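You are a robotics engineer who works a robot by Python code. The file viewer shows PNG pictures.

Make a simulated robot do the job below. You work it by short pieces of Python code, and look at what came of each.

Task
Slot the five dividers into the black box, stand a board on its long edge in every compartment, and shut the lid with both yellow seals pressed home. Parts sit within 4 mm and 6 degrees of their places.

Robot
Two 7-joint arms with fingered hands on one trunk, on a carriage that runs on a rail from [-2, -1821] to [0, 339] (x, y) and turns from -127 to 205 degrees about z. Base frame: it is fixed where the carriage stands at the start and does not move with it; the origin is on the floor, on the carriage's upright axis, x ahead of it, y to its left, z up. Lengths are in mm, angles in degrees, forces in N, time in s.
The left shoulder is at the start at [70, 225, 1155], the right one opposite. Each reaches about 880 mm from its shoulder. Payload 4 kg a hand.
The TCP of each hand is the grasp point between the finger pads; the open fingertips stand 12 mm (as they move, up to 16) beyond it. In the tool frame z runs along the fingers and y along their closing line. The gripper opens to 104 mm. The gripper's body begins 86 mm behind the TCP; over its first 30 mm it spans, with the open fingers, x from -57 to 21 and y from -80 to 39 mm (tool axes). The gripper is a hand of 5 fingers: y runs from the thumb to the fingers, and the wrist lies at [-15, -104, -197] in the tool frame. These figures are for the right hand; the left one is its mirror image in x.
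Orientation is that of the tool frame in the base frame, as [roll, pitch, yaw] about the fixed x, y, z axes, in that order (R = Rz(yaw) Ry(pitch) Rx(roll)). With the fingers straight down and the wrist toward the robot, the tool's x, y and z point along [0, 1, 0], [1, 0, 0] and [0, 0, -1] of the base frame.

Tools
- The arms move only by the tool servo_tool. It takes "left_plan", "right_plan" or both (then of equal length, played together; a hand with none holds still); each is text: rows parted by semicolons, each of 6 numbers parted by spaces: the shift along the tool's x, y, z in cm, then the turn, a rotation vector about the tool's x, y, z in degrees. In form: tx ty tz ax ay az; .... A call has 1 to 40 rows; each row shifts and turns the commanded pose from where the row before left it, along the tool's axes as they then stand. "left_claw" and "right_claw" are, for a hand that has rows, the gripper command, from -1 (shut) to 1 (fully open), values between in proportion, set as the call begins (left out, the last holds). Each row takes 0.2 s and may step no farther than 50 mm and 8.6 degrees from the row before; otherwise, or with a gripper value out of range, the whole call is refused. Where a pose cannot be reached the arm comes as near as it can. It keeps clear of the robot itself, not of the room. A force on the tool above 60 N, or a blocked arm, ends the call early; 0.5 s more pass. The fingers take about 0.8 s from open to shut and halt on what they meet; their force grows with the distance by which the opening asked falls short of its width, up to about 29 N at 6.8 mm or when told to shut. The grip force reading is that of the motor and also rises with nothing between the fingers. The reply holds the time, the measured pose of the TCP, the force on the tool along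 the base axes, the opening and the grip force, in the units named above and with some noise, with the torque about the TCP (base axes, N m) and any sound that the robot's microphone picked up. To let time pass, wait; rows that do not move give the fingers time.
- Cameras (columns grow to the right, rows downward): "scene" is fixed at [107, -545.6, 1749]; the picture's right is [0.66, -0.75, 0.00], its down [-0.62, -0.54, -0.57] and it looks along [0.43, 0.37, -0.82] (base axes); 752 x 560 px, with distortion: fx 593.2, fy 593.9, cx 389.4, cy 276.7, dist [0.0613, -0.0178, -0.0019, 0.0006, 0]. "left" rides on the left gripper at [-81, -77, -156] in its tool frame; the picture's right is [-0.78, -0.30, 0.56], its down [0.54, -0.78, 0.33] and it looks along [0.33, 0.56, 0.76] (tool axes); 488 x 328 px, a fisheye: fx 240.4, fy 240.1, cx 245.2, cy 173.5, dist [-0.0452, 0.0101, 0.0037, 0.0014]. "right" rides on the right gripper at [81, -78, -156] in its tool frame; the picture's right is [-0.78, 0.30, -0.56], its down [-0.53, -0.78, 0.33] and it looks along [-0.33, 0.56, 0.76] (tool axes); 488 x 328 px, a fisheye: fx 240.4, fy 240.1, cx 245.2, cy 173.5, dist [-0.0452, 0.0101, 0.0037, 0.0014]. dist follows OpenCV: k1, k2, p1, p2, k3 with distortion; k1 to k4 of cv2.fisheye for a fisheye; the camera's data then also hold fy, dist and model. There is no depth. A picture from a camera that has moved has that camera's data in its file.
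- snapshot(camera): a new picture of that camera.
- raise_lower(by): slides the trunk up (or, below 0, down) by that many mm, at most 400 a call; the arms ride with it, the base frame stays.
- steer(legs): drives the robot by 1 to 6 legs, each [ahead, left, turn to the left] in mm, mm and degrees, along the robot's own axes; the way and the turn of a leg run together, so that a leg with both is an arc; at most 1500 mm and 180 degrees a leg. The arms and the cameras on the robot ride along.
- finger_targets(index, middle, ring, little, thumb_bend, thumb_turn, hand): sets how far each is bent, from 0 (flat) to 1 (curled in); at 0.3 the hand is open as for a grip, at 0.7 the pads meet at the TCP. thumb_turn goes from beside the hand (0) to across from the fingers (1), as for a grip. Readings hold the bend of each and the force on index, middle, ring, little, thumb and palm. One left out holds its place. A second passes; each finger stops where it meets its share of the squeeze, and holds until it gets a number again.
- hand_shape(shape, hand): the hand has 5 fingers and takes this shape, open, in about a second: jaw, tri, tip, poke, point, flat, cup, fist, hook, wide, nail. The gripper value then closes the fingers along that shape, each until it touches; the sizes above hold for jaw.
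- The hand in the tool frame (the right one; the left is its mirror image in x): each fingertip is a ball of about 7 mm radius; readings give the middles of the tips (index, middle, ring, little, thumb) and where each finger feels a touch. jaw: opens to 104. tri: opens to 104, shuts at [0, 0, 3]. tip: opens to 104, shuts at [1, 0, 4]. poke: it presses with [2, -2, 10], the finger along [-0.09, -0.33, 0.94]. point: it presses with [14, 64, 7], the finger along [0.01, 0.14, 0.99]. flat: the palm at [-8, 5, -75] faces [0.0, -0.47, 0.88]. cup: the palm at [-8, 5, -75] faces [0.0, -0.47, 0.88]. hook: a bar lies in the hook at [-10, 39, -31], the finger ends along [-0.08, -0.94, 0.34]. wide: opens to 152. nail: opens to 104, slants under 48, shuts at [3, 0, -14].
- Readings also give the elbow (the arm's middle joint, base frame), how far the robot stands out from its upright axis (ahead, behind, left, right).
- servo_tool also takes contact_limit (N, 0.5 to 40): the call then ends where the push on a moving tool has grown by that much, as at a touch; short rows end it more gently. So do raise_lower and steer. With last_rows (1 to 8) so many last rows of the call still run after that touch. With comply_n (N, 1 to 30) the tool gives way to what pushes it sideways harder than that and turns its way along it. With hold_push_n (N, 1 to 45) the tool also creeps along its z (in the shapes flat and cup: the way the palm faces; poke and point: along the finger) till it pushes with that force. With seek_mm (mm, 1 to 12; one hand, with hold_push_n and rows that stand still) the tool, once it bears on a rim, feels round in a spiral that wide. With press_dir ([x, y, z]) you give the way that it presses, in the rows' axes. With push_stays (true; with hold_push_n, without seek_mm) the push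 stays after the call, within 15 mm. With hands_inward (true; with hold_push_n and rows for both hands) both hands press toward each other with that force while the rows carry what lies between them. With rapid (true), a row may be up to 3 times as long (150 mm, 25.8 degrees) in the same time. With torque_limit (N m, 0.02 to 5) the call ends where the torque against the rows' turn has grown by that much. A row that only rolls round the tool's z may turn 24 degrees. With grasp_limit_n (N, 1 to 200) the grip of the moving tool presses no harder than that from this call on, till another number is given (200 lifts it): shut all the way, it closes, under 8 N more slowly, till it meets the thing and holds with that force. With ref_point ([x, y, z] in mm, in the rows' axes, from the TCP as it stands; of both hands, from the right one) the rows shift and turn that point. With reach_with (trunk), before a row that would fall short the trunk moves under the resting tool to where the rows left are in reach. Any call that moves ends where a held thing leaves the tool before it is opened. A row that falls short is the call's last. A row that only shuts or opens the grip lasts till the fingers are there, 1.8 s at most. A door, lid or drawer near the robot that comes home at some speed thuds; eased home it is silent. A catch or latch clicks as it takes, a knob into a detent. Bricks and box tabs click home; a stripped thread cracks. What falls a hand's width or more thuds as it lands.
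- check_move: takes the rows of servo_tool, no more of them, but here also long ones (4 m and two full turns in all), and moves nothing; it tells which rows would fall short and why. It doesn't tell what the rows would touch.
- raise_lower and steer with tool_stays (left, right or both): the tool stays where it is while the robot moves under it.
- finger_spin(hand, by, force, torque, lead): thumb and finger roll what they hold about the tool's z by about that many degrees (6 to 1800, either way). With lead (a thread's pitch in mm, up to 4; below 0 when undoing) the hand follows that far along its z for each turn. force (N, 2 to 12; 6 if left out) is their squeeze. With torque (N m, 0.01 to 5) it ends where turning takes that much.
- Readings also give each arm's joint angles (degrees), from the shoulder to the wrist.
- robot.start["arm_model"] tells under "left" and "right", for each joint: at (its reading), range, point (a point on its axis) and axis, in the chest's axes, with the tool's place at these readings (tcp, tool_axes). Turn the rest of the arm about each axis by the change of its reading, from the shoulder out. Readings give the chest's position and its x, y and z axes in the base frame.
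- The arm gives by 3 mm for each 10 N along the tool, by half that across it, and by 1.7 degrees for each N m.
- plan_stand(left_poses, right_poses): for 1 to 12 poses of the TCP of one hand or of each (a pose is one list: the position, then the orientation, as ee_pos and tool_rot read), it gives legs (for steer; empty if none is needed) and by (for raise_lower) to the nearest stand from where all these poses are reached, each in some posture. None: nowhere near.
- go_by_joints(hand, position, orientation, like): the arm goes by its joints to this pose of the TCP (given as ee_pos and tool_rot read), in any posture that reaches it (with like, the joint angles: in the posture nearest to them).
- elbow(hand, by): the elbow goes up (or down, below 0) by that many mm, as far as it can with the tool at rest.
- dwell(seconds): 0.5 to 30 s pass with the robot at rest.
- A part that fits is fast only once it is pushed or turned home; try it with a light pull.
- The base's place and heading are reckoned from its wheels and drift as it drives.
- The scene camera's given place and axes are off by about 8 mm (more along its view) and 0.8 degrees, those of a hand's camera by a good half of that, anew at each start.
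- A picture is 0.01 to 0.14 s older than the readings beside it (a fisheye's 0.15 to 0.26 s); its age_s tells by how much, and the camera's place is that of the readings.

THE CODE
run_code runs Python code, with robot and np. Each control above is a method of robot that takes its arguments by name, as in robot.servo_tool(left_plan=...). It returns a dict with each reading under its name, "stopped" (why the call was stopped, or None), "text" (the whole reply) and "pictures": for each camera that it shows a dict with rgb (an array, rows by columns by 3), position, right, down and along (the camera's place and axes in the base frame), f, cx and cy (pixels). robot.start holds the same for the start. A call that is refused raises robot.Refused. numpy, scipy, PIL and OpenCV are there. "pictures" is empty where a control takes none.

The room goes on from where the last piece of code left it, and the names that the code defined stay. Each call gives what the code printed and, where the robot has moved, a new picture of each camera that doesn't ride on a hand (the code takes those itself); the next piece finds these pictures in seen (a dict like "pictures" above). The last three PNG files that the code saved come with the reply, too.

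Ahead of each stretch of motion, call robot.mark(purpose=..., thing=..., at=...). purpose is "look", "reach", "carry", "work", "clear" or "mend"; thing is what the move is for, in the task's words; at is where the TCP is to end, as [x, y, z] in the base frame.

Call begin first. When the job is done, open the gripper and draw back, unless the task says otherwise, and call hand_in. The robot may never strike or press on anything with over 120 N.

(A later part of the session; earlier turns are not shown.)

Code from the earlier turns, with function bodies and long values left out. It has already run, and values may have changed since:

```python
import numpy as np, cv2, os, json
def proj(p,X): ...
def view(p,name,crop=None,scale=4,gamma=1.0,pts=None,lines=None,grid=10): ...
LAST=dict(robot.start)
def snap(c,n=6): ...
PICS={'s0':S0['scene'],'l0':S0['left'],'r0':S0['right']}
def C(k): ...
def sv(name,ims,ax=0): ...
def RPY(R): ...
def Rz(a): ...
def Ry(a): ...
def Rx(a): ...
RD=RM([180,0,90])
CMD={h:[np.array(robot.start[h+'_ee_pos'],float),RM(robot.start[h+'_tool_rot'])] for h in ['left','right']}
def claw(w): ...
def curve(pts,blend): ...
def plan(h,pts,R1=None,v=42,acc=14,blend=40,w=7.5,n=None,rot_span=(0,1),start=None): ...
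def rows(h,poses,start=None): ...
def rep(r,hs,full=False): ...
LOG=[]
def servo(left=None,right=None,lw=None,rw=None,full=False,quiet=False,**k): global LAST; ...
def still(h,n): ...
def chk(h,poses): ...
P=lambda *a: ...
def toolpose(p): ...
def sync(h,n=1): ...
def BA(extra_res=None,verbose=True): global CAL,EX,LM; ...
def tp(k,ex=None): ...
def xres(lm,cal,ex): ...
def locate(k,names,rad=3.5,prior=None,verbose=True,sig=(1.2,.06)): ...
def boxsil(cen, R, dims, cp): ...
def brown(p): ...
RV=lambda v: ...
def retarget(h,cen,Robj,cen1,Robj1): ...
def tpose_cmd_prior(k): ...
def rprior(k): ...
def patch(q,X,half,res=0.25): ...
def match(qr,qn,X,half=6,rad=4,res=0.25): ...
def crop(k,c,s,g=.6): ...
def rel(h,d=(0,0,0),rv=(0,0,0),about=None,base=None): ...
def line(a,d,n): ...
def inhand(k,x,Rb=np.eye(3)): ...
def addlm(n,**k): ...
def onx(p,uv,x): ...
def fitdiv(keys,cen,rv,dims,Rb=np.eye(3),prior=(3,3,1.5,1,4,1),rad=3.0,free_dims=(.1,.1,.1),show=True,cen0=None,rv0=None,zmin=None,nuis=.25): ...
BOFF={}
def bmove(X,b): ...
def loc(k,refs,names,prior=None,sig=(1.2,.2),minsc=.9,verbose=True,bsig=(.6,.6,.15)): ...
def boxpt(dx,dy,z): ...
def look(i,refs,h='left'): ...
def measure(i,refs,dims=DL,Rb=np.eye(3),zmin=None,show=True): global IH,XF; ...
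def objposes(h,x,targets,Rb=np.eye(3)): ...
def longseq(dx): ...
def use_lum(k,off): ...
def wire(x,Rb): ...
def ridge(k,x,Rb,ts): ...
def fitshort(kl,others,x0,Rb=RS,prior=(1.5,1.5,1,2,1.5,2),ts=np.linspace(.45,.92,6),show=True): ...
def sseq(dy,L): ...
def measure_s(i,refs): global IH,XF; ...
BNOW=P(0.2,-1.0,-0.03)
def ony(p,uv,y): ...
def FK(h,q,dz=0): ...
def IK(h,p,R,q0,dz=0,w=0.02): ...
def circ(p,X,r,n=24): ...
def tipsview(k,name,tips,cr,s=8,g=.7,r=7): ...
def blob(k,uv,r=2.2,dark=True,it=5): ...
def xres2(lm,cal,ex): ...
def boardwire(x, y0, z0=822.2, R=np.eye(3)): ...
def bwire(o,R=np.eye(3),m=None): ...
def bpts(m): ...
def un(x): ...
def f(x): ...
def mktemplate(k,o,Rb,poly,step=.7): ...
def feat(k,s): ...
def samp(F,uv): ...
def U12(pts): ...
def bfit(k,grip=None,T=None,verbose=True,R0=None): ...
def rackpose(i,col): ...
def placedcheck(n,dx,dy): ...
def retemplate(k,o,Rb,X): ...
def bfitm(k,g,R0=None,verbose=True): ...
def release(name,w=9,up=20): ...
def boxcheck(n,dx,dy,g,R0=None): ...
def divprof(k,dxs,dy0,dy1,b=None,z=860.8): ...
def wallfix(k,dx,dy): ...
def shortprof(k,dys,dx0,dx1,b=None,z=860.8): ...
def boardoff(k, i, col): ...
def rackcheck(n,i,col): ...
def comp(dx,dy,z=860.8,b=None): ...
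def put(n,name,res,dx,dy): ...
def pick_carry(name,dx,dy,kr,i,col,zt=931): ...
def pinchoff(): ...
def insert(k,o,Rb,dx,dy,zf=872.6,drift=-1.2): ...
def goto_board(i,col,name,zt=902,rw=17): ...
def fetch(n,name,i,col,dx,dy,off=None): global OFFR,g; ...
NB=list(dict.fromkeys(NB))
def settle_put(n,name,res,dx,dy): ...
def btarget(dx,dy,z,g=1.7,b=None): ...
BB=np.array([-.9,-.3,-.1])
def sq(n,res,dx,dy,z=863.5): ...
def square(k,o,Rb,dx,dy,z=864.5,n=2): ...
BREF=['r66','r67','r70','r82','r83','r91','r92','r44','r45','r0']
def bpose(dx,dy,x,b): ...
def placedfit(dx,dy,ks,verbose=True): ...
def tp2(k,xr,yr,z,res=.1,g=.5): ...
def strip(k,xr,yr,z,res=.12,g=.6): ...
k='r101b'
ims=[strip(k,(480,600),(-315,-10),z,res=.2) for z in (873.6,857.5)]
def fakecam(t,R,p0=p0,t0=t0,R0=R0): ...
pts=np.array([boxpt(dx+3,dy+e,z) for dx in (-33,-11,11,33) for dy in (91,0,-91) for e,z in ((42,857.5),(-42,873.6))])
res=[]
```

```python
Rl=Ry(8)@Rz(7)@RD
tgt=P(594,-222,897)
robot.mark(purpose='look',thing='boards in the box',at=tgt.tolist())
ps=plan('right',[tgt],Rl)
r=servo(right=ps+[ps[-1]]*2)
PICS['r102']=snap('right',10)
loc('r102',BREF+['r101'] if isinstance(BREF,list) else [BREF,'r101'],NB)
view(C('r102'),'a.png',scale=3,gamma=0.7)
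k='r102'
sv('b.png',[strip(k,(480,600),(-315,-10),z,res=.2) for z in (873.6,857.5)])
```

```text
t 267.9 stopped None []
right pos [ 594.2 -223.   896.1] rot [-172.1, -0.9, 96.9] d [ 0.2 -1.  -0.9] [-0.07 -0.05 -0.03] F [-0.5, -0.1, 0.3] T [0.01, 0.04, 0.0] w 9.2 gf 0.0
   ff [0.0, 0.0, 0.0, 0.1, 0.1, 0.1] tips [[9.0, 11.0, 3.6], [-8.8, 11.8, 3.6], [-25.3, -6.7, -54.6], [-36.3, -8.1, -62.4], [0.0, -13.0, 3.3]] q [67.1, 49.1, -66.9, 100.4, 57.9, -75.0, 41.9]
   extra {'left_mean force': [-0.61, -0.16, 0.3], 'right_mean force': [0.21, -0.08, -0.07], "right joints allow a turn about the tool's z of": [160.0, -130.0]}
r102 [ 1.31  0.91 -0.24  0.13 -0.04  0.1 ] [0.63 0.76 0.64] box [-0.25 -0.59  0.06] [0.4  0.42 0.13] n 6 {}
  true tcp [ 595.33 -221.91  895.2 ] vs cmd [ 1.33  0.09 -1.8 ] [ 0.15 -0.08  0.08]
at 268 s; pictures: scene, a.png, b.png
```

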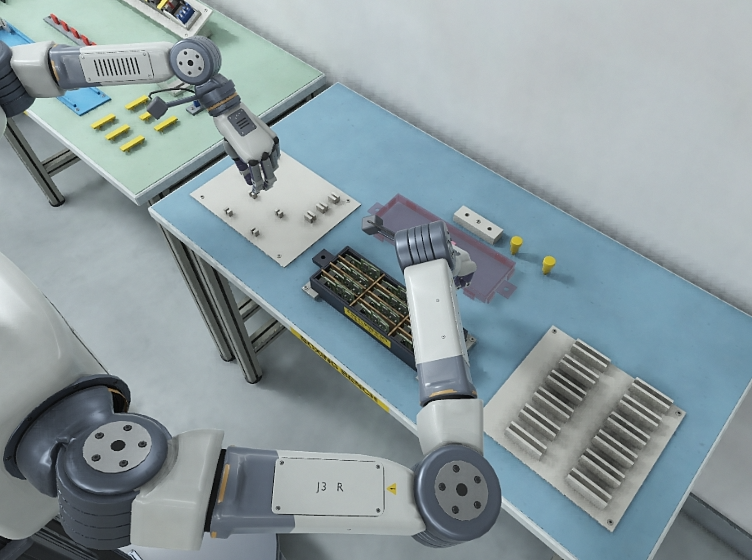

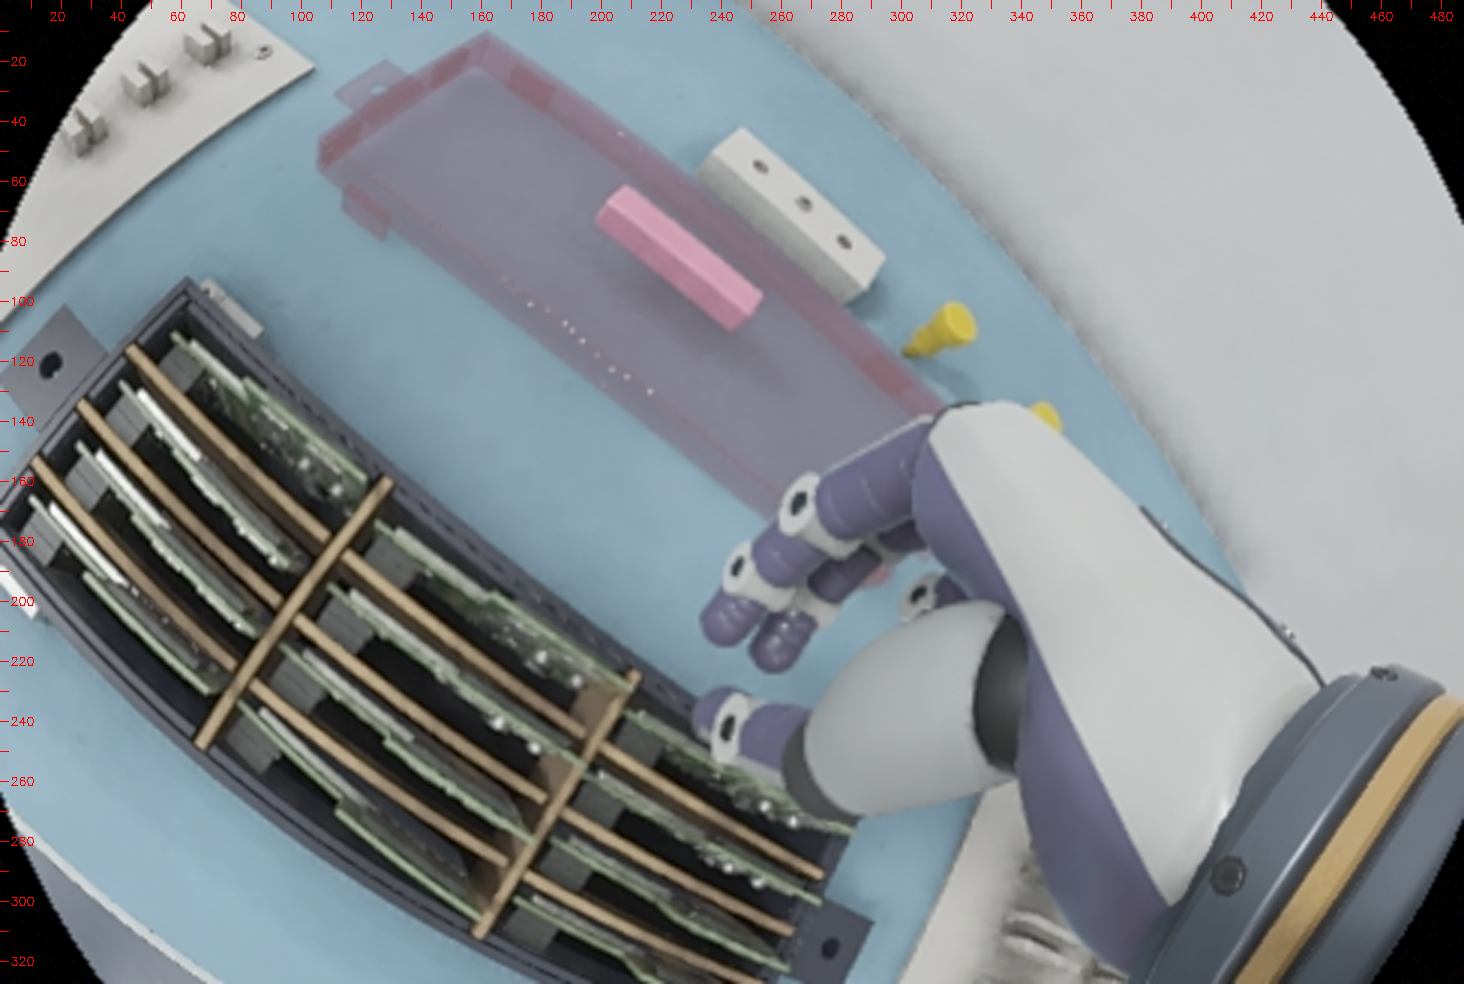

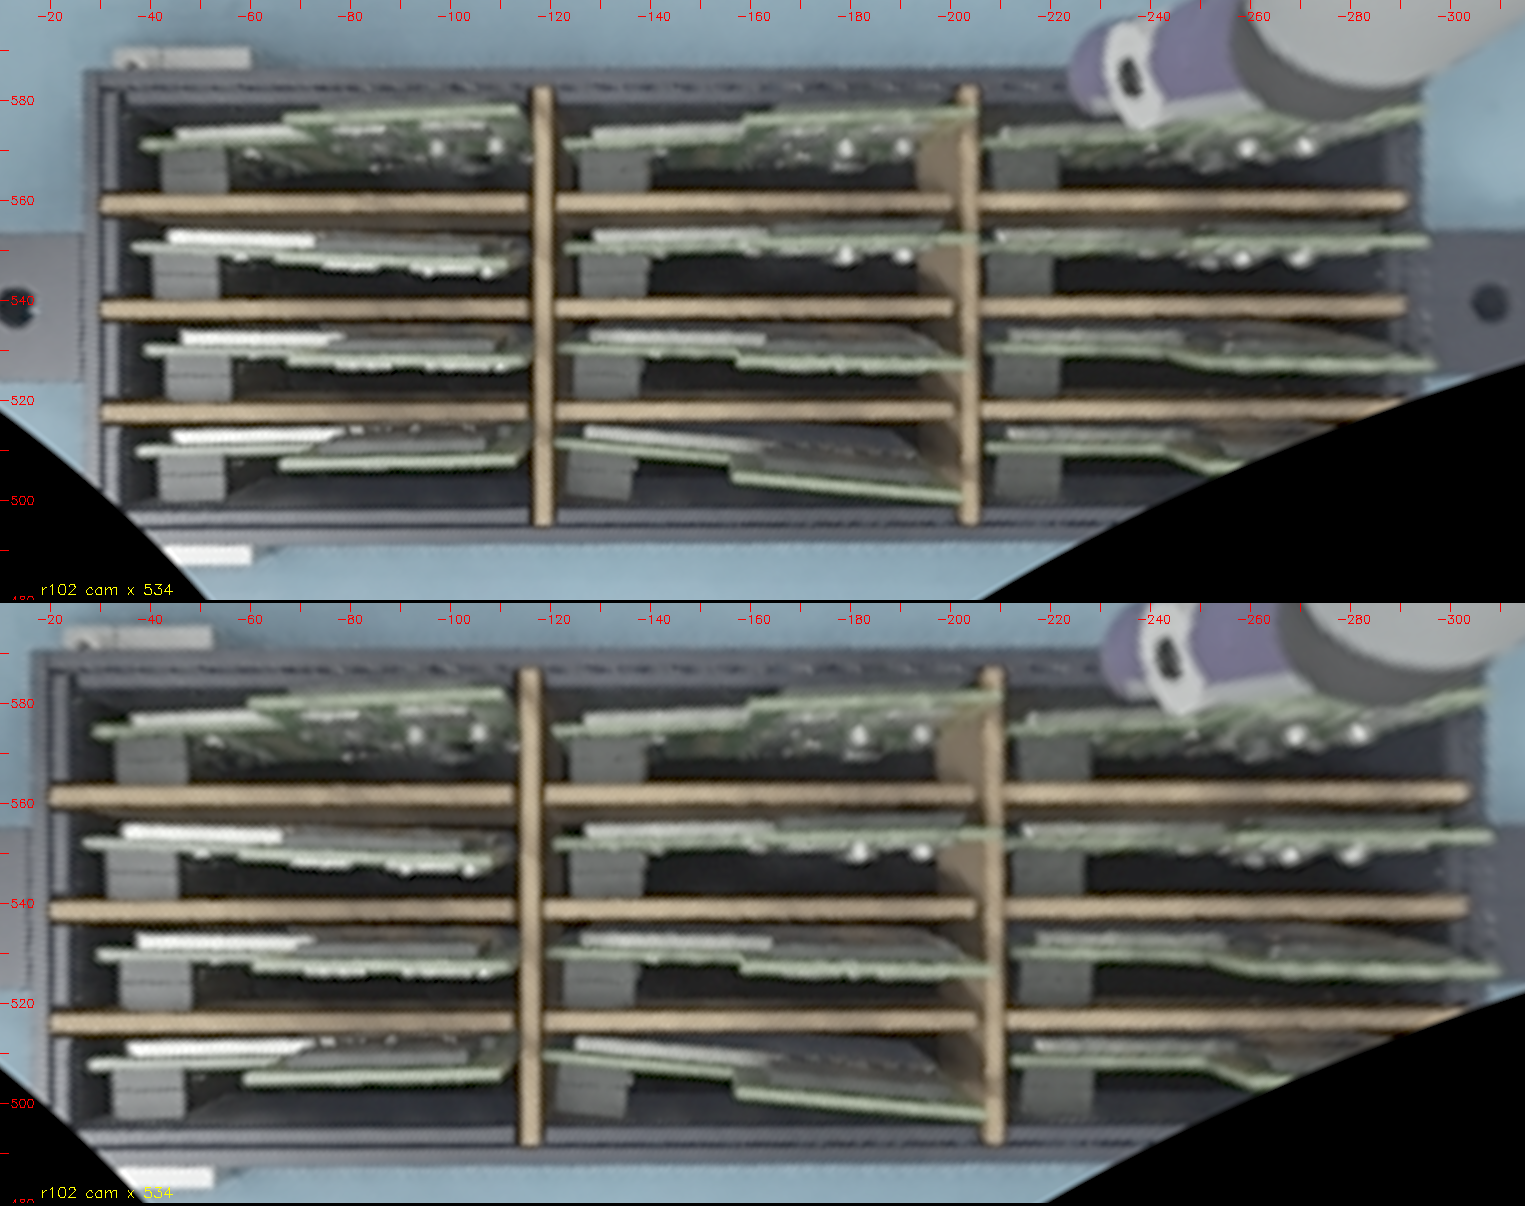

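```python
from scipy.ndimage import map_coordinates
def samp(k,X):
    uv=proj(C(k),X); im=PICS[k]['rgb'].astype(np.float32)
    return np.stack([map_coordinates(im[...,c],[uv[:,1],uv[:,0]],order=3,mode='constant') for c in range(3)],-1)
def bandx(k,y0,y1,z,x0,x1):
    xs=np.arange(x0,x1,.1); ys=np.linspace(y0,y1,15)
    X=np.array([[x,y,z] for y in ys for x in xs]); c=samp(k,X).reshape(len(ys),len(xs),3).mean(0)
    g=c[:,1]-c[:,2]+.0*(c[:,1]-c[:,0]); g=(c[:,1]-(c[:,0]+c[:,2])/2)
    i=g.argmax(); m=(np.abs(xs-xs[i])<1.6); w=np.clip(g-.6*g[i],0,None)*m
    return (w@xs)/w.sum(),g[i]
def boardmeas(k,dx,dy,zs=857.5,zt=873.6):
    c=boxpt(dx,dy,0); x=c[0]; y=c[1]+41.5
    s=[bandx(k,y-a,y-b,zs,x-6,x+8) for a,b in ((3,11),(12,20),(21,29))]
    t=[bandx(k,y-a,y-b,zt,x-9,x+9) for a,b in ((43,53),(55,65),(67,77))]
    ys=np.array([7,16,25,48,60,72.]); xs=np.array([a[0] for a in s+t]); A=np.c_[np.ones(6),ys,[0,0,0,1,1,1]]
    co=np.linalg.lstsq(A,xs,rcond=None)[0]
    return xs,co,np.abs(A@co-xs).max()
for dx in (-33,-11,11,33):
    for dy in (91,0,-91):
        for k in ('r101b','r102'):
            xs,co,e=boardmeas(k,dx,dy)
            print(dx,dy,k,xs.round(1),'yaw %.1f lean %.1f res %.2f'%(np.degrees(co[1]),np.degrees(np.arctan(co[2]/16.1)),e))
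k='r102'
sv('a.png',[strip(k,(490,590),(-215,-110),z,res=.1,g=.5) for z in (865,)])
sv('b.png',[strip(k,(490,590),(-125,-20),z,res=.1,g=.5) for z in (865,)])
sv('c.png',[strip(k,(490,590),(-310,-200),z,res=.1,g=.5) for z in (865,)])
```

```text
-33 91 r101b [514.7 514.6 509.2 507.5 507.6 508. ] yaw -5.5 lean -3.3 res 2.74
-33 91 r102 [508.1 508.2 508.3 507.6 507.8 508. ] yaw 0.9 lean -3.7 res 0.03
-33 0 r101b [508.5 507.6 506.8 503.4 502.3 501.1] yaw -5.3 lean -4.4 res 0.01
-33 0 r102 [508.8 508.  507.1 503.7 502.6 501.6] yaw -5.2 lean -5.0 res 0.02
-33 -91 r101b [508.  508.  507.9 506.2 506.  505.8] yaw -0.8 lean -4.7 res 0.05
-33 -91 r102 [508.7 508.6 508.4 507.7 516.1 516.2] yaw 12.7 lean -17.1 res 2.99
-11 91 r101b [529.5 529.4 529.3 528.  527.9 527.9] yaw -0.3 lean -4.4 res 0.05
-11 91 r102 [529.8 529.8 529.6 528.3 528.1 528.1] yaw -0.5 lean -4.0 res 0.03
-11 0 r101b [529.7 529.4 529.2 527.5 527.3 527. ] yaw -1.3 lean -4.2 res 0.05
-11 0 r102 [530.1 529.9 529.7 527.8 527.5 527.3] yaw -1.1 lean -5.2 res 0.04
-11 -91 r101b [529.6 529.5 529.3 527.1 526.9 526.6] yaw -1.0 lean -6.6 res 0.04
-11 -91 r102 [530.2 530.1 530.1 527.6 527.4 527.3] yaw -0.6 lean -7.9 res 0.05
11 91 r101b [551.6 551.3 555.2 548.2 547.8 547.4] yaw 2.9 lean -23.7 res 2.06
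11 91 r102 [551.9 551.6 551.1 548.4 548.  547.6] yaw -2.1 lean -6.8 res 0.13
11 0 r101b [551.8 551.8 552.  551.5 551.7 551.9] yaw 0.8 lean -2.9 res 0.06
11 0 r102 [552.1 552.2 552.4 551.7 551.9 552.1] yaw 1.1 lean -4.3 res 0.03
11 -91 r101b [551.7 551.7 551.7 551.1 551.2 551.2] yaw 0.1 lean -2.2 res 0.05
11 -91 r102 [552.4 552.4 552.4 551.6 551.7 551.8] yaw 0.4 lean -3.6 res 0.04
33 91 r101b [574.5 574.7 575.  576.5 576.9 577.5] yaw 2.2 lean 2.1 res 0.08
33 91 r102 [574.6 574.9 575.2 576.4 576.9 577.5] yaw 2.4 lean 0.6 res 0.09
33 0 r101b [574.5 574.7 575.  576.1 576.5 576.9] yaw 1.8 lean 1.2 res 0.05
33 0 r102 [574.8 575.1 575.4 576.1 576.5 576.9] yaw 1.9 lean 0.0 res 0.02
33 -91 r101b [574.5 574.8 575.1 576.  564.5 564.5] yaw -16.9 lean 22.1 res 4.14
33 -91 r102 [575.  575.3 575.5 575.9 574.4 576.3] yaw 1.2 lean -2.3 res 1.14
at 268 s; pictures: a.png, b.png, c.png
```

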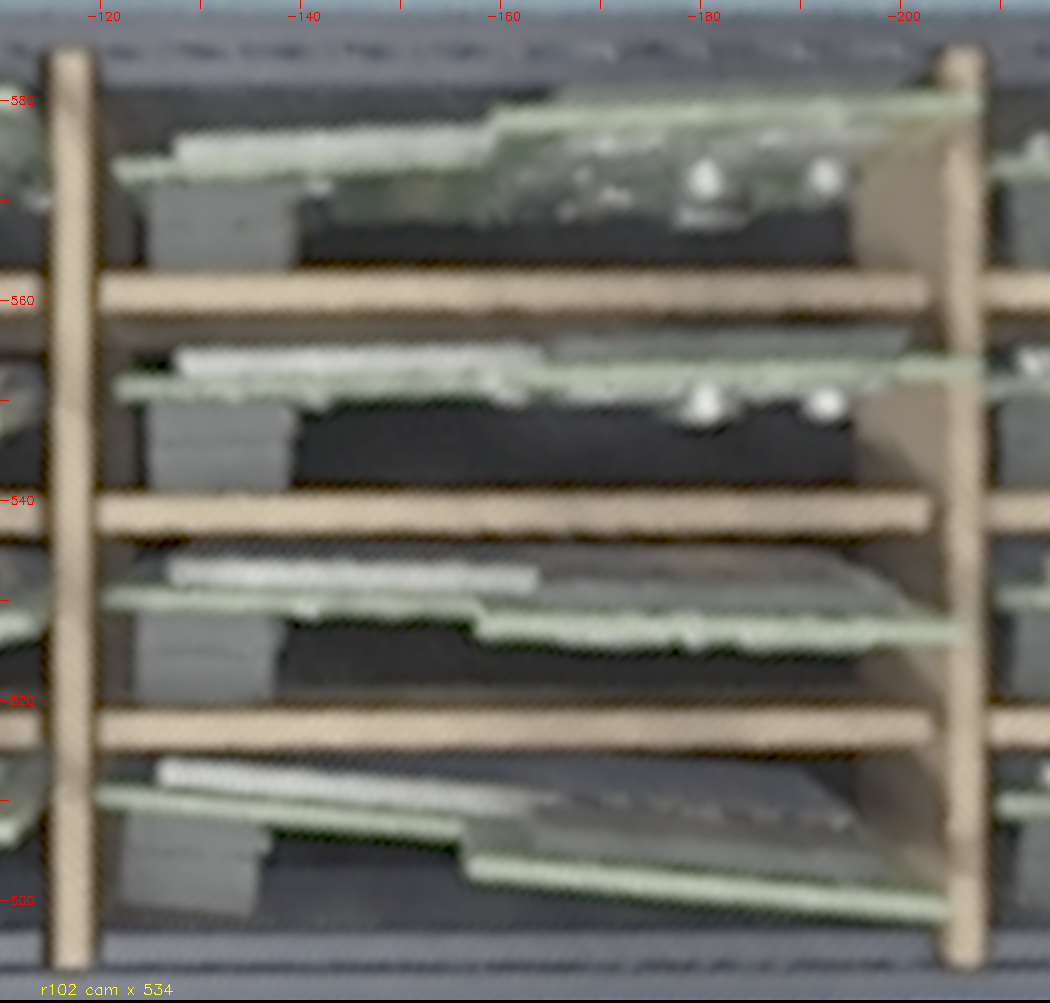

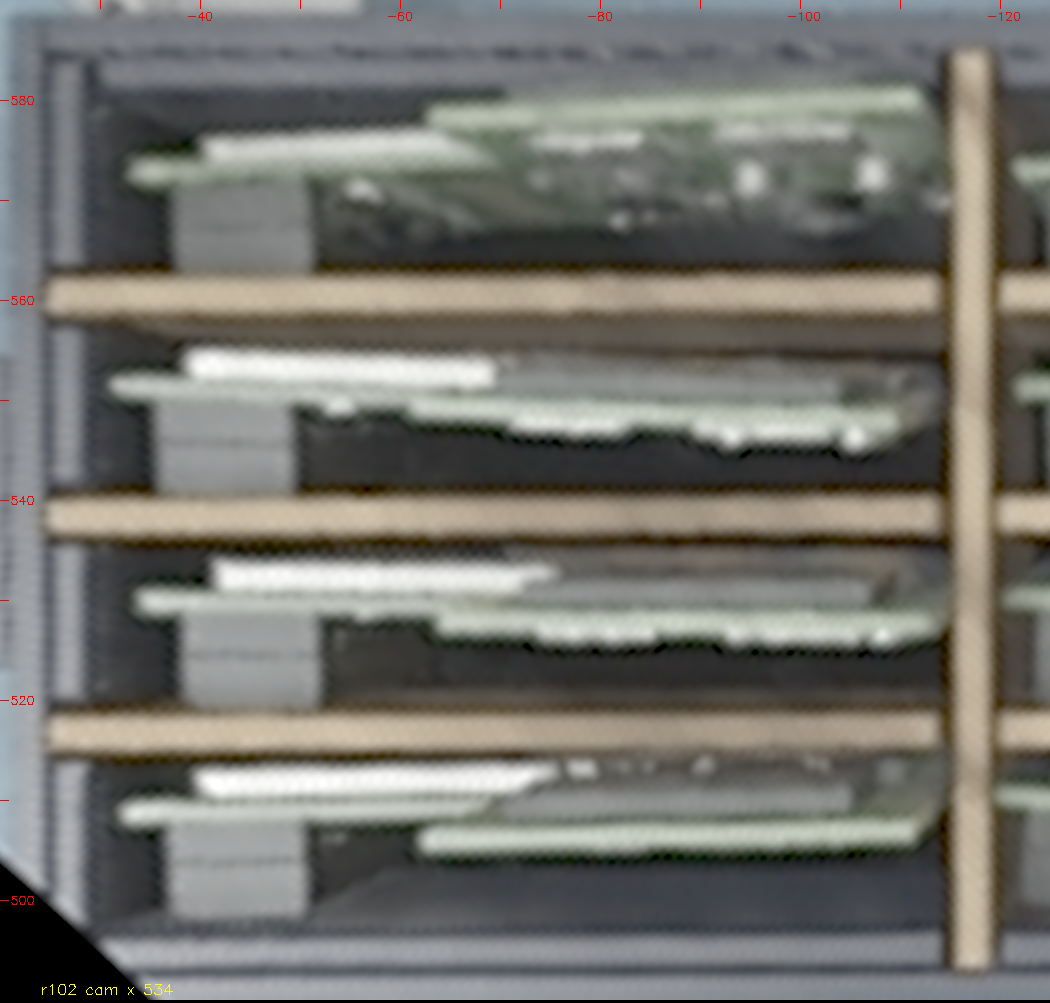

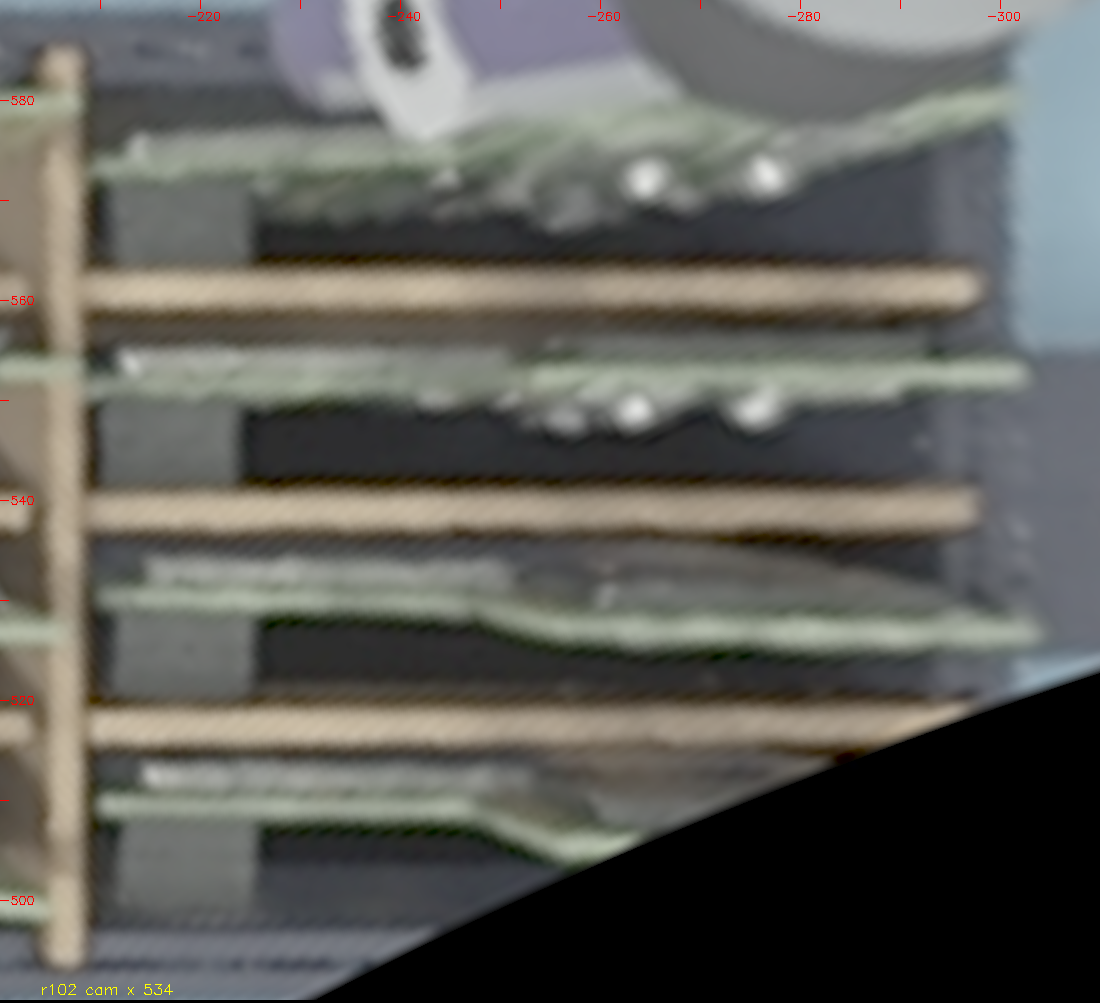

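```python
ks=[k for k in PICS if k[0]=='r' and k[1:].rstrip('b').isdigit() and int(k[1:].rstrip('b'))>=55]
for k in ks:
    c=C(k)['position']
    if -330<c[1]<60 and c[0]<560: print(k,c.round(),tp(k)[0].round(),k in EX)
```

```text
r55 [ 467.  -10. 1062.] [557. -89. 914.] True
r56 [ 470.   -2. 1059.] [557. -85. 912.] True
r57 [ 471.   -5. 1039.] [557. -88. 891.] True
r58 [ 471.   -4. 1022.] [557. -86. 874.] True
r60 [ 492.   -5. 1062.] [580. -86. 914.] True
r61 [ 493.   -8. 1050.] [578. -88. 900.] True
r62 [ 478.    3. 1045.] [579. -86. 910.] True
r63 [ 492.   -3. 1059.] [579. -86. 911.] True
r64 [ 491.   -7. 1040.] [579. -87. 892.] True
r66 [ 422.  -98. 1061.] [ 511. -178.  914.] True
r67 [ 425. -103. 1064.] [ 512. -177.  912.] True
r68 [ 422. -105. 1046.] [ 512. -177.  894.] True
r70 [ 449.  -98. 1065.] [ 537. -177.  916.] True
r71 [ 447.  -97. 1043.] [ 532. -176.  893.] True
r73 [ 471.  -99. 1064.] [ 558. -178.  915.] True
r74 [ 464.  -96. 1050.] [ 553. -175.  901.] True
r75 [ 470.  -94. 1056.] [ 556. -176.  908.] True
r76 [ 465.  -97. 1041.] [ 553. -176.  892.] True
r78 [ 493. -100. 1062.] [ 582. -180.  914.] True
r79 [ 491.  -89. 1054.] [ 579. -176.  910.] True
r80 [ 489.  -93. 1034.] [ 579. -178.  890.] True
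r82 [ 425. -187. 1059.] [ 514. -268.  911.] True
r83 [ 418. -190. 1059.] [ 511. -266.  912.] True
r84 [ 417. -189. 1040.] [ 510. -265.  893.] True
r85 [ 420. -163. 1042.] [ 513. -266.  912.] True
r86 [ 420. -169. 1048.] [ 509. -267.  912.] True
r87 [ 424. -166. 1038.] [ 513. -267.  903.] True
r88 [ 422. -166. 1038.] [ 511. -266.  904.] True
r89 [ 415. -175. 1031.] [ 508. -267.  894.] True
r91 [ 447. -189. 1064.] [ 536. -269.  916.] True
r92 [ 434. -192. 1055.] [ 533. -270.  912.] True
r93 [ 437. -190. 1036.] [ 533. -269.  892.] True
r95 [ 469. -189. 1061.] [ 558. -269.  913.] True
r96 [ 463. -183. 1053.] [ 557. -268.  911.] True
r97 [ 459. -183. 1034.] [ 554. -268.  892.] True
r99 [ 486. -186. 1061.] [ 579. -269.  916.] True
r100 [ 484. -194. 1056.] [ 580. -269.  911.] True
r101 [ 481. -194. 1038.] [ 577. -270.  893.] True
r101b [ 481. -194. 1038.] [ 577. -270.  893.] True
r102 [ 534. -148. 1059.] [ 595. -222.  895.] True
at 268 s; pictures: none, as the robot has not moved
```

```python
def bm2(k,dx,dy,ref):
    c=boxpt(dx,dy,0); y=c[1]+41.5
    seg=((3,11),(12,20),(21,29),(43,53),(55,65),(67,77))
    xs=np.array([bandx(k,y-a,y-b,857.5 if i<3 else 873.6,ref[i]-2.5,ref[i]+2.5)[0] for i,(a,b) in enumerate(seg)])
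    ys=np.array([7,16,25,48,60,72.]); A=np.c_[np.ones(6),ys,[0,0,0,1,1,1]]
    co=np.linalg.lstsq(A,xs,rcond=None)[0]
    return xs,np.degrees(co[1]),np.degrees(np.arctan(co[2]/16.1)),np.abs(A@co-xs).max()
REFX={(dx,dy):boardmeas('r102' if (dx,dy) not in ((-33,-91),) else 'r101b',dx,dy)[0] for dx in (-33,-11,11,33) for dy in (91,0,-91)}
for (dx,dy),kk in {(-33,91):['r55','r57','r60','r63','r64','r73','r76','r78','r80','r102'],(-11,91):['r55','r57','r60','r63','r64','r73','r76','r78','r80','r99','r101b','r102'],(11,91):['r60','r63','r64','r73','r76','r78','r80','r99','r101b','r102'],(-33,0):['r71','r73','r76','r78','r80','r95','r97','r99','r101b','r102'],(-11,0):['r73','r76','r78','r80','r95','r97','r99','r101b','r102'],(11,0):['r78','r80','r95','r97','r99','r101b','r102'],(-33,-91):['r93','r95','r97','r99','r100','r101b'],(-11,-91):['r95','r97','r99','r100','r101b','r102']}.items():
    print(dx,dy)
    for k in kk:
        xs,yw,ln,e=bm2(k,dx,dy,REFX[dx,dy]); print('  ',k,'camx %.0f'%C(k)['position'][0],xs.round(1),'yaw %.1f lean %.1f res %.2f'%(yw,ln,e))
```

```text
-33 91
   r55 camx 467 [508.9 509.  509.2 508.7 508.9 509. ] yaw 0.7 lean -2.7 res 0.03
   r57 camx 471 [509.3 509.5 509.5 509.1 509.4 509.5] yaw 0.8 lean -2.7 res 0.04
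   r60 camx 492 [508.8 508.9 509.  508.4 508.6 508.8] yaw 0.9 lean -3.6 res 0.01
   r63 camx 492 [508.5 508.7 508.8 508.2 508.4 508.6] yaw 1.0 lean -3.7 res 0.04
   r64 camx 491 [508.4 508.6 508.7 508.1 508.3 508.5] yaw 1.0 lean -3.5 res 0.07
   r73 camx 471 [507.9 507.9 508.  507.7 507.8 508. ] yaw 0.7 lean -2.2 res 0.05
   r76 camx 465 [508.  508.1 508.2 507.8 508.1 508.3] yaw 0.9 lean -2.7 res 0.03
   r78 camx 493 [507.9 508.1 508.2 507.7 507.9 508.1] yaw 1.1 lean -3.6 res 0.03
   r80 camx 489 [508.  508.1 508.2 507.8 507.9 508.2] yaw 1.0 lean -3.1 res 0.03
   r102 camx 534 [508.1 508.2 508.3 507.6 507.8 508. ] yaw 0.9 lean -3.7 res 0.04
-11 91
   r55 camx 467 [531.  530.9 530.8 529.7 529.6 529.5] yaw -0.5 lean -3.2 res 0.02
   r57 camx 471 [531.4 531.3 531.1 530.  529.9 529.8] yaw -0.7 lean -2.9 res 0.06
   r60 camx 492 [530.9 530.7 530.6 529.5 529.3 529.2] yaw -0.8 lean -2.8 res 0.05
   r63 camx 492 [530.6 530.6 530.4 529.3 529.2 529.1] yaw -0.6 lean -2.9 res 0.09
   r64 camx 491 [530.5 530.4 530.2 529.2 529.1 529. ] yaw -0.7 lean -2.4 res 0.06
   r73 camx 471 [530.4 530.2 530.1 529.4 529.3 529.2] yaw -0.7 lean -1.5 res 0.04
   r76 camx 465 [529.9 529.8 529.7 528.9 528.8 528.7] yaw -0.6 lean -2.2 res 0.03
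   r78 camx 493 [529.9 529.8 529.6 528.6 528.5 528.5] yaw -0.4 lean -3.2 res 0.11
   r80 camx 489 [529.8 529.6 529.5 528.5 528.5 528.3] yaw -0.7 lean -2.4 res 0.04
   r99 camx 486 [530.3 529.7 529.7 528.4 528.3 528.3] yaw -0.8 lean -3.4 res 0.29
   r101b camx 481 [529.5 529.4 529.3 528.  527.9 527.9] yaw -0.3 lean -4.3 res 0.05
   r102 camx 534 [529.8 529.8 529.6 528.3 528.1 528.1] yaw -0.5 lean -4.0 res 0.03
11 91
   r60 camx 492 [552.6 552.3 551.7 549.1 548.7 548.1] yaw -2.5 lean -6.1 res 0.10
   r63 camx 492 [552.4 552.  551.6 548.9 548.4 548. ] yaw -2.3 lean -6.4 res 0.04
   r64 camx 491 [552.1 551.7 551.6 548.9 548.4 548.1] yaw -1.9 lean -6.8 res 0.06
   r73 camx 471 [551.6 551.2 550.9 548.4 548.  547.6] yaw -2.1 lean -5.7 res 0.05
   r76 camx 465 [551.8 551.4 551.  548.7 548.3 548. ] yaw -2.1 lean -5.3 res 0.08
   r78 camx 493 [551.7 551.3 550.9 548.5 548.1 547.7] yaw -2.2 lean -5.5 res 0.09
   r80 camx 489 [551.8 551.4 551.1 548.7 548.3 547.8] yaw -2.1 lean -5.6 res 0.03
   r99 camx 486 [551.8 551.5 551.4 548.6 548.1 547.7] yaw -1.8 lean -7.1 res 0.08
   r101b camx 481 [551.6 551.3 550.9 548.2 547.8 547.4] yaw -2.0 lean -6.8 res 0.02
   r102 camx 534 [551.9 551.6 551.  548.4 548.  547.6] yaw -2.1 lean -6.8 res 0.13
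-33 0
   r71 camx 447 [508.5 507.8 507.2 503.9 503.  502.2] yaw -4.1 lean -5.7 res 0.06
   r73 camx 471 [508.3 507.5 506.9 503.5 502.8 501.9] yaw -4.1 lean -6.1 res 0.08
   r76 camx 465 [508.4 507.8 507.2 503.9 503.1 502.3] yaw -3.9 lean -6.1 res 0.02
   r78 camx 493 [508.3 507.8 507.1 503.8 503.  502.2] yaw -3.8 lean -6.5 res 0.04
   r80 camx 489 [508.4 507.8 507.3 504.  503.2 502.5] yaw -3.6 lean -6.6 res 0.05
   r95 camx 469 [508.5 507.6 506.7 503.  501.7 500.6] yaw -5.6 lean -5.4 res 0.06
   r97 camx 459 [508.6 507.7 506.8 503.3 502.2 501.1] yaw -5.4 lean -4.8 res 0.06
   r99 camx 486 [508.8 508.  507.1 503.5 502.3 501.2] yaw -5.5 lean -5.2 res 0.03
   r101b camx 481 [508.5 507.6 506.8 503.4 502.3 501.1] yaw -5.3 lean -4.4 res 0.01
   r102 camx 534 [508.8 508.  507.1 503.7 502.6 501.6] yaw -5.2 lean -5.0 res 0.02
-11 0
   r73 camx 471 [530.6 530.3 530.1 528.8 528.6 528.2] yaw -1.4 lean -2.9 res 0.05
   r76 camx 465 [530.2 529.9 529.8 528.2 527.9 527.7] yaw -1.2 lean -3.8 res 0.09
   r78 camx 493 [530.1 529.9 529.6 528.1 527.8 527.6] yaw -1.4 lean -3.6 res 0.06
   r80 camx 489 [529.9 529.7 529.5 527.9 527.7 527.3] yaw -1.4 lean -3.7 res 0.03
   r95 camx 469 [529.9 529.6 529.4 527.7 527.5 527.2] yaw -1.3 lean -4.1 res 0.05
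   r97 camx 459 [530.  529.7 529.4 527.9 527.6 527.4] yaw -1.4 lean -3.4 res 0.06
   r99 camx 486 [530.1 529.9 529.7 528.  527.7 527.5] yaw -1.3 lean -4.2 res 0.04
   r101b camx 481 [529.7 529.4 529.2 527.5 527.3 527. ] yaw -1.3 lean -4.2 res 0.05
   r102 camx 534 [530.1 529.9 529.7 527.8 527.5 527.3] yaw -1.1 lean -5.2 res 0.04
11 0
   r78 camx 493 [551.9 552.2 552.4 552.2 552.5 552.8] yaw 1.5 lean -3.2 res 0.06
   r80 camx 489 [552.  552.2 552.4 551.8 552.2 552.4] yaw 1.2 lean -3.6 res 0.04
   r95 camx 469 [551.8 551.9 552.  551.6 551.8 552.1] yaw 1.0 lean -3.0 res 0.07
   r97 camx 459 [552.  552.2 552.2 551.9 552.2 552.5] yaw 1.0 lean -2.4 res 0.10
   r99 camx 486 [552.2 552.3 552.4 552.  552.3 552.4] yaw 0.9 lean -2.7 res 0.05
   r101b camx 481 [551.8 551.8 552.  551.4 551.7 551.9] yaw 0.9 lean -3.0 res 0.06
   r102 camx 534 [552.1 552.2 552.4 551.7 551.9 552.1] yaw 1.1 lean -4.3 res 0.03
-33 -91
   r93 camx 437 [508.4 508.3 508.1 506.6 506.4 506.3] yaw -0.9 lean -4.2 res 0.04
   r95 camx 469 [508.2 508.1 507.9 506.5 506.2 506. ] yaw -1.0 lean -3.9 res 0.07
   r97 camx 459 [508.3 508.2 508.1 506.6 506.4 506.2] yaw -0.7 lean -4.5 res 0.03
   r99 camx 486 [508.5 508.4 508.3 506.8 506.5 506.4] yaw -0.7 lean -4.7 res 0.04
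   r100 camx 484 [508.4 508.2 508.1 506.5 506.3 506.2] yaw -0.6 lean -5.1 res 0.03
   r101b camx 481 [508.  508.  507.9 506.2 506.  505.8] yaw -0.8 lean -4.7 res 0.05
-11 -91
   r95 camx 469 [529.8 529.9 530.  528.7 528.8 528.7] yaw 0.1 lean -4.3 res 0.07
   r97 camx 459 [530.  529.8 529.6 527.2 526.9 526.6] yaw -1.4 lean -6.2 res 0.02
   r99 camx 486 [530.3 530.  529.7 527.3 527.1 526.8] yaw -1.5 lean -6.4 res 0.05
   r100 camx 484 [530.  529.8 529.6 527.1 526.7 526.5] yaw -1.3 lean -7.1 res 0.03
   r101b camx 481 [529.6 529.5 529.3 527.1 526.9 526.6] yaw -1.0 lean -6.5 res 0.04
   r102 camx 534 [530.2 530.1 530.1 527.6 527.4 527.3] yaw -0.6 lean -7.9 res 0.05
at 268 s; pictures: none, as the robot has not moved
```

```python
robot.mark(purpose='mend',thing='leaning board',at=[519,-270,890])
r=robot.hand_shape(shape='poke',hand='right'); LAST.update(r); LOG.append(r)
print(r['right_fingertips'],r['right_bend'],r['right_ee_pos'],r['right_finger forces'])
tipI=np.array(r['right_fingertips'][0])
RP=Ry(-10)@Rz(3)@RD
OFFR=P(1.5,0,-1.6)
def pokepose(x,y,z,R=None): 
    R=RP if R is None else R
    return (P(x,y,z)-R@tipI-OFFR,R)
pp=pokepose(519,-270,887)
print(pp[0],[ (pp[0]+RP@np.array(t)).round(1) for t in r['right_fingertips']])
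ps=plan('right',[CMD['right'][0]*.5+pp[0]*.5+P(0,0,5),pp[0]],RP)
chk('right',ps)
```

```text
[[2.3, 4.2, 3.8], [-8.4, -4.1, -46.6], [-25.0, -7.2, -51.6], [-38.1, -7.6, -56.7], [11.5, 0.2, -36.9]] [0.67, 0.92, 0.93, 0.93, 1.0, 0.93] [594.1, -223.0, 896.2] [0.0, 0.0, 0.0, 0.0, 0.0, 0.0]
[ 512.82815684 -272.51665895  891.63484913] [array([ 517.5, -270. ,  888.6]), array([ 501.1, -281.1,  936.9]), array([ 498.1, -297.9,  941.4]), array([ 497.5, -311. ,  946.5]), array([ 506. , -261. ,  927.9])]
every row is in reach
right fingertips at the last pose, as now bent (base frame): [[519.0, -271.0, 888.0], [502.0, -282.0, 936.0], [499.0, -298.0, 941.0], [498.0, -311.0, 946.0], [507.0, -262.0, 927.0]]
at 270 s; pictures: scene
```

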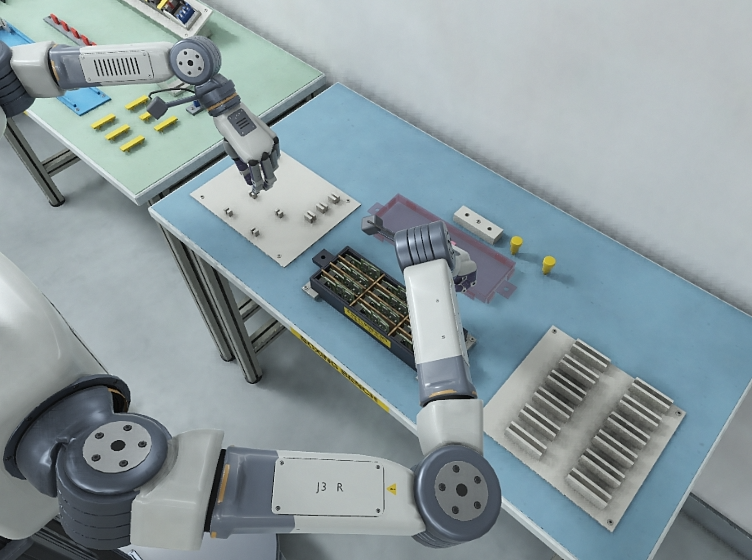

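```python
r=servo(right=ps+[ps[-1]]*2)
PICS['r103']=snap('right',8)
BREF2=list(BREF)+['r101','r102']
loc('r103',BREF2+['r84','r93'],NB)
def tiptrue(k):
    t,R=tp(k); return t+R@np.array(LAST['right_fingertips'][0])
print('tip',tiptrue('r103'))
view(C('r103'),'a.png',scale=3,gamma=0.7,pts=[tiptrue('r103')])
for key in [(-11,-91),(-33,-91),(-11,0),(-33,0)]:
    xs,yw,ln,e=bm2('r103',*key,REFX[key]); print(key,xs.round(1),'yaw %.1f lean %.1f res %.2f'%(yw,ln,e))
```

```text
t 271.3 stopped None []
right pos [ 512.8 -272.3  891.7] rot [170.1, 0.8, 93.1] d [-0.   0.2  0.1] [-0.28  0.07  0.14] F [-0.3, 0.2, 0.5] T [0.0, 0.03, 0.0] w 0.0 gf 0.0
   ff [0.0, 0.1, 0.0, 0.0, 0.0, 0.0] tips [[2.7, 0.1, 3.0], [-9.3, -4.3, -46.9], [-24.0, -6.8, -55.1], [-37.2, -8.6, -62.1], [6.6, -2.2, -40.9]] q [52.5, 71.3, -65.2, 128.0, 33.7, -62.0, 62.1]
   extra {'left_mean force': [0.69, 0.16, 0.04], 'right_mean force': [-0.32, 0.12, -0.32], "right joints allow a turn about the tool's z of": [110.0, -220.0]}
r103 [-0.2  -1.57  1.1   0.08 -0.04 -0.01] [0.24 0.44 0.32] box [-1.29  0.07 -0.31] [0.2  0.2  0.07] n 13 {'bcNL': [-1.4, -0.7]}
  true tcp [ 513.97 -272.78  890.39] vs cmd [ 1.14 -0.26 -1.24] [-0.07  0.04  0.17]
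tip [ 514.43873495 -270.08026865  887.42481855]
code149:10: RuntimeWarning: invalid value encountered in scalar divide
  return (w@xs)/w.sum(),g[i]
(-11, -91) [530.  529.7 529.3 527.6   nan   nan] yaw nan lean nan res nan
(-33, -91) [508.3 508.1 508.  506.7 506.  506.4] yaw -0.9 lean -3.9 res 0.42
(-11, 0) [530.  529.7 529.5 528.3 528.  527.8] yaw -1.4 lean -2.1 res 0.08
(-33, 0) [508.7 507.9 507.  503.9 502.6 501.7] yaw -5.3 lean -3.7 res 0.11
at 271 s; pictures: scene, a.png
```

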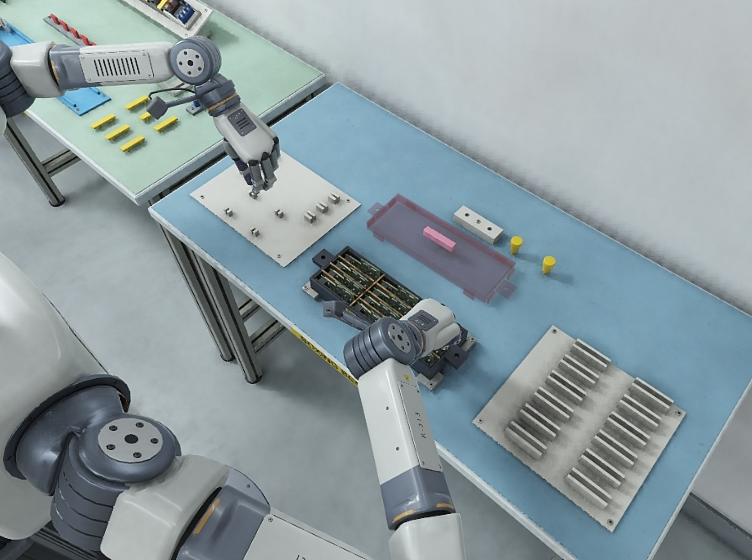

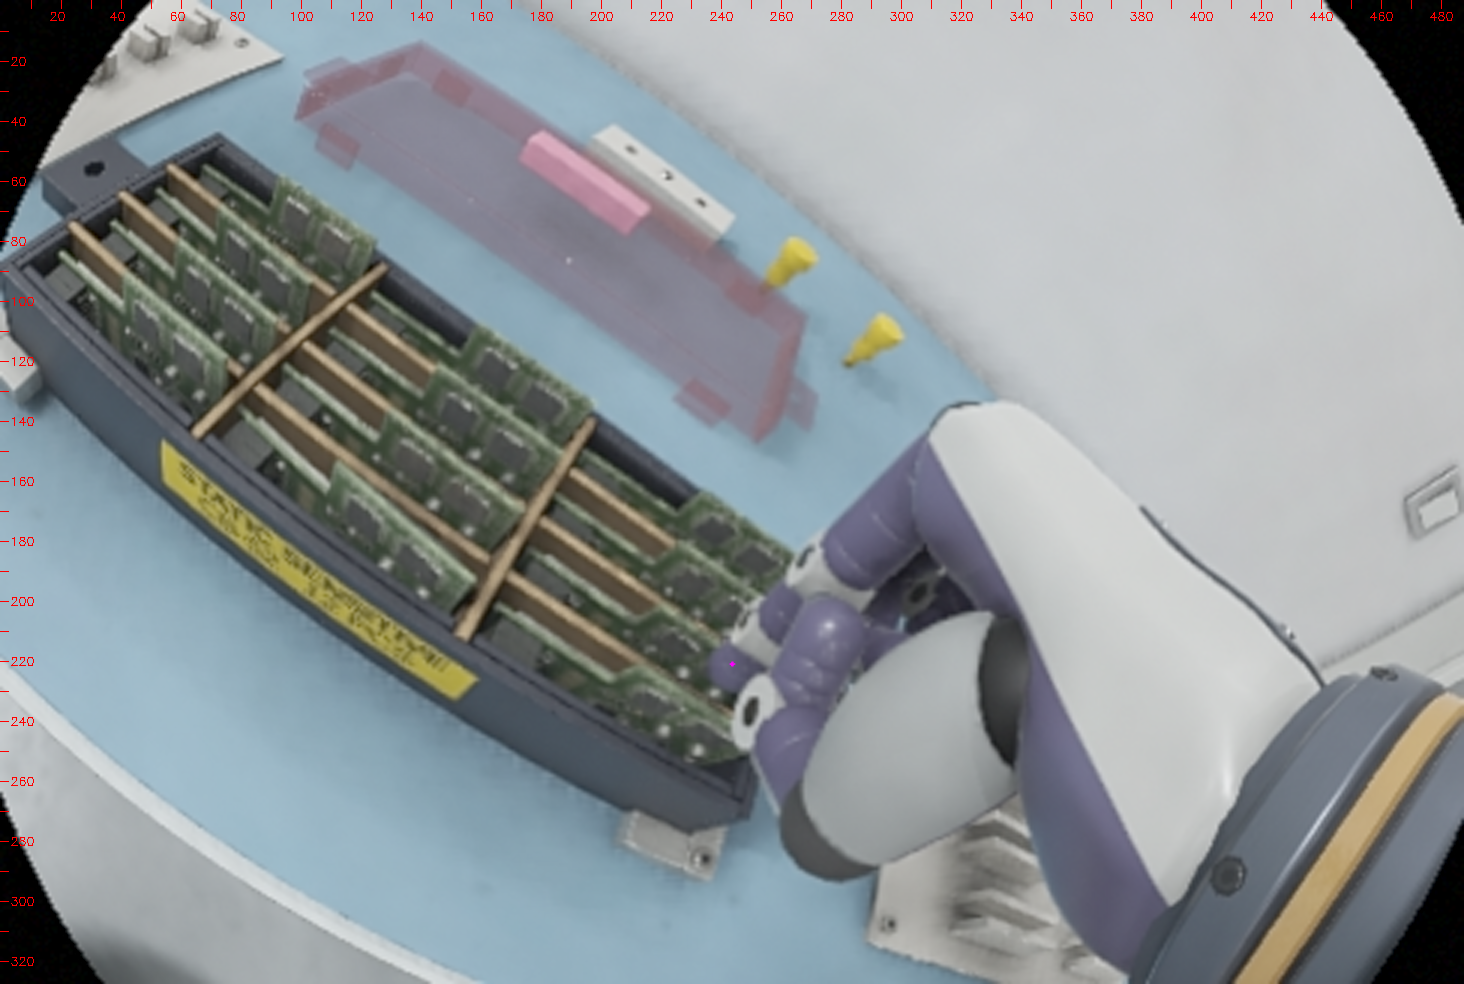

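```python
tipI=np.array([2.7,0.1,3.0])
def tippath(tip0,way,R=None):
    p,R0=CMD['right']; R=R0 if R is None else R
    return [(p+np.array(w,float)-tip0,R) for w in way]
t0_=tiptrue('r103'); y=t0_[1]
robot.mark(purpose='mend',thing='leaning board',at=[528,-272,876])
way=[(517,y,883.5),(518.7,y,879.5),(519.3,y,875.5),(520,y,873),(522,y,872.8),(524,y,872.8),(525.5,y,872.8),(526.5,y,872.8),(527.3,y,872.9),(528,y,873),(528.6,y,873)]
ps=tippath(t0_,way)
r=servo(right=ps+[ps[-1]]*2,contact_limit=1.5,full=True)
PICS['r104']=snap('right',8)
loc('r104',['r103'],NB)
print('tip',tiptrue('r104'))
view(C('r104'),'a.png',crop=(140,140,300,280),scale=7,gamma=0.7,pts=[tiptrue('r104')])
sv('b.png',[strip(k,(490,590),(-300,-200),873.6,res=.15) for k in ('r103','r104')],1)
```

```text
t 274.1 stopped None []
right pos [ 527.4 -273.7  878.1] rot [170.0, 0.8, 93.1] d [ 0.4 -1.2  0.9] [-0.28 -0.03  0.15] F [-1.6, -1.0, -0.2] T [0.03, -0.01, 0.01] w 0.0 gf 0.0
   ff [1.1, 0.0, 0.0, 0.1, 0.0, 0.0] tips [[3.1, -0.2, 3.3], [-9.3, -4.3, -46.9], [-24.0, -6.8, -55.1], [-37.2, -8.6, -62.1], [6.6, -2.2, -40.9]] q [51.7, 69.2, -65.6, 124.4, 32.4, -60.4, 61.3]
   extra {'left_mean force': [-0.08, -0.26, 0.02], 'right_mean force': [-0.95, -0.05, 0.06], 'right_touch': [[6.4, 5.3, 6.9], None, None, None, None], "right joints allow a turn about the tool's z of": [110.0, -220.0]}
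time: 274.1
left_ee_pos: [529.1, 150.6, 959.4]
left_tool_rot: [179.8, 0.4, -0.2]
left_contact_force: [0.3, 0.5, -0.1]
left_mean force: [-0.08, -0.26, 0.02]
left_ft_torque: [0.02, -0.02, -0.01]
left_grip_width: 9.2
left_grasp_force: 0.0
left_shape: tri
left_bend: [0.67, 0.66, 0.95, 0.96, 0.66, 1.0]
left_finger forces: [0.1, 0.0, 0.0, 0.1, 0.1, 0.0]
left_fingertips: [[-7.8, 11.5, 4.5], [8.7, 11.7, 4.0], [25.6, -7.0, -55.7], [37.2, -8.1, -62.3], [-0.7, -11.8, 2.9]]
left_joint angles: [87.0, 49.2, -85.2, 94.7, 115.9, -67.1, -49.7]
left_elbow: [304.6, 471.3, 1142.8]
right_ee_pos: [527.4, -273.7, 878.1]
right_tool_rot: [170.0, 0.8, 93.1]
right_contact_force: [-1.6, -1.0, -0.2]
right_mean force: [-0.95, -0.05, 0.06]
right_ft_torque: [0.03, -0.01, 0.01]
right_grip_width: 0.0
right_grasp_force: 0.0
right_shape: poke
right_bend: [0.71, 0.93, 0.95, 0.96, 1.0, 1.0]
right_finger forces: [1.1, 0.0, 0.0, 0.1, 0.0, 0.0]
right_fingertips: [[3.1, -0.2, 3.3], [-9.3, -4.3, -46.9], [-24.0, -6.8, -55.1], [-37.2, -8.6, -62.1], [6.6, -2.2, -40.9]]
right_touch: [[6.4, 5.3, 6.9], -, -, -, -]
right_joint angles: [51.7, 69.2, -65.6, 124.4, 32.4, -60.4, 61.3]
right_elbow: [184.2, -536.0, 1075.4]
right joints allow a turn about the tool's z of: [110.0, -220.0]
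trunk travel left (down, up): [-646.0, 294.0]
robot x, y, heading: [-1.3, 0.2, 0.1]
stands out: [598.0, 228.0, 559.0, 2041.0]
chest position: [0.4, 0.1, 1153.9]
chest axes: [[1.0, 0.0, 0.0002], [0.0, 1.0, 0.0], [-0.0002, 0.0, 1.0]]
r104 [ 0.13 -0.16  0.73  0.09  0.07  0.  ] [0.22 0.42 0.3 ] box [-1.05  0.14 -0.18] [0.18 0.21 0.06] n 12 {'h1': [0.4, 0.3]}
  true tcp [ 528.31 -273.38  876.24] vs cmd [ 1.32 -0.87 -0.97] [-0.12  0.16  0.16]
tip [ 528.51033896 -270.30523106  872.92044421]
at 274 s; pictures: scene, a.png, b.png
```

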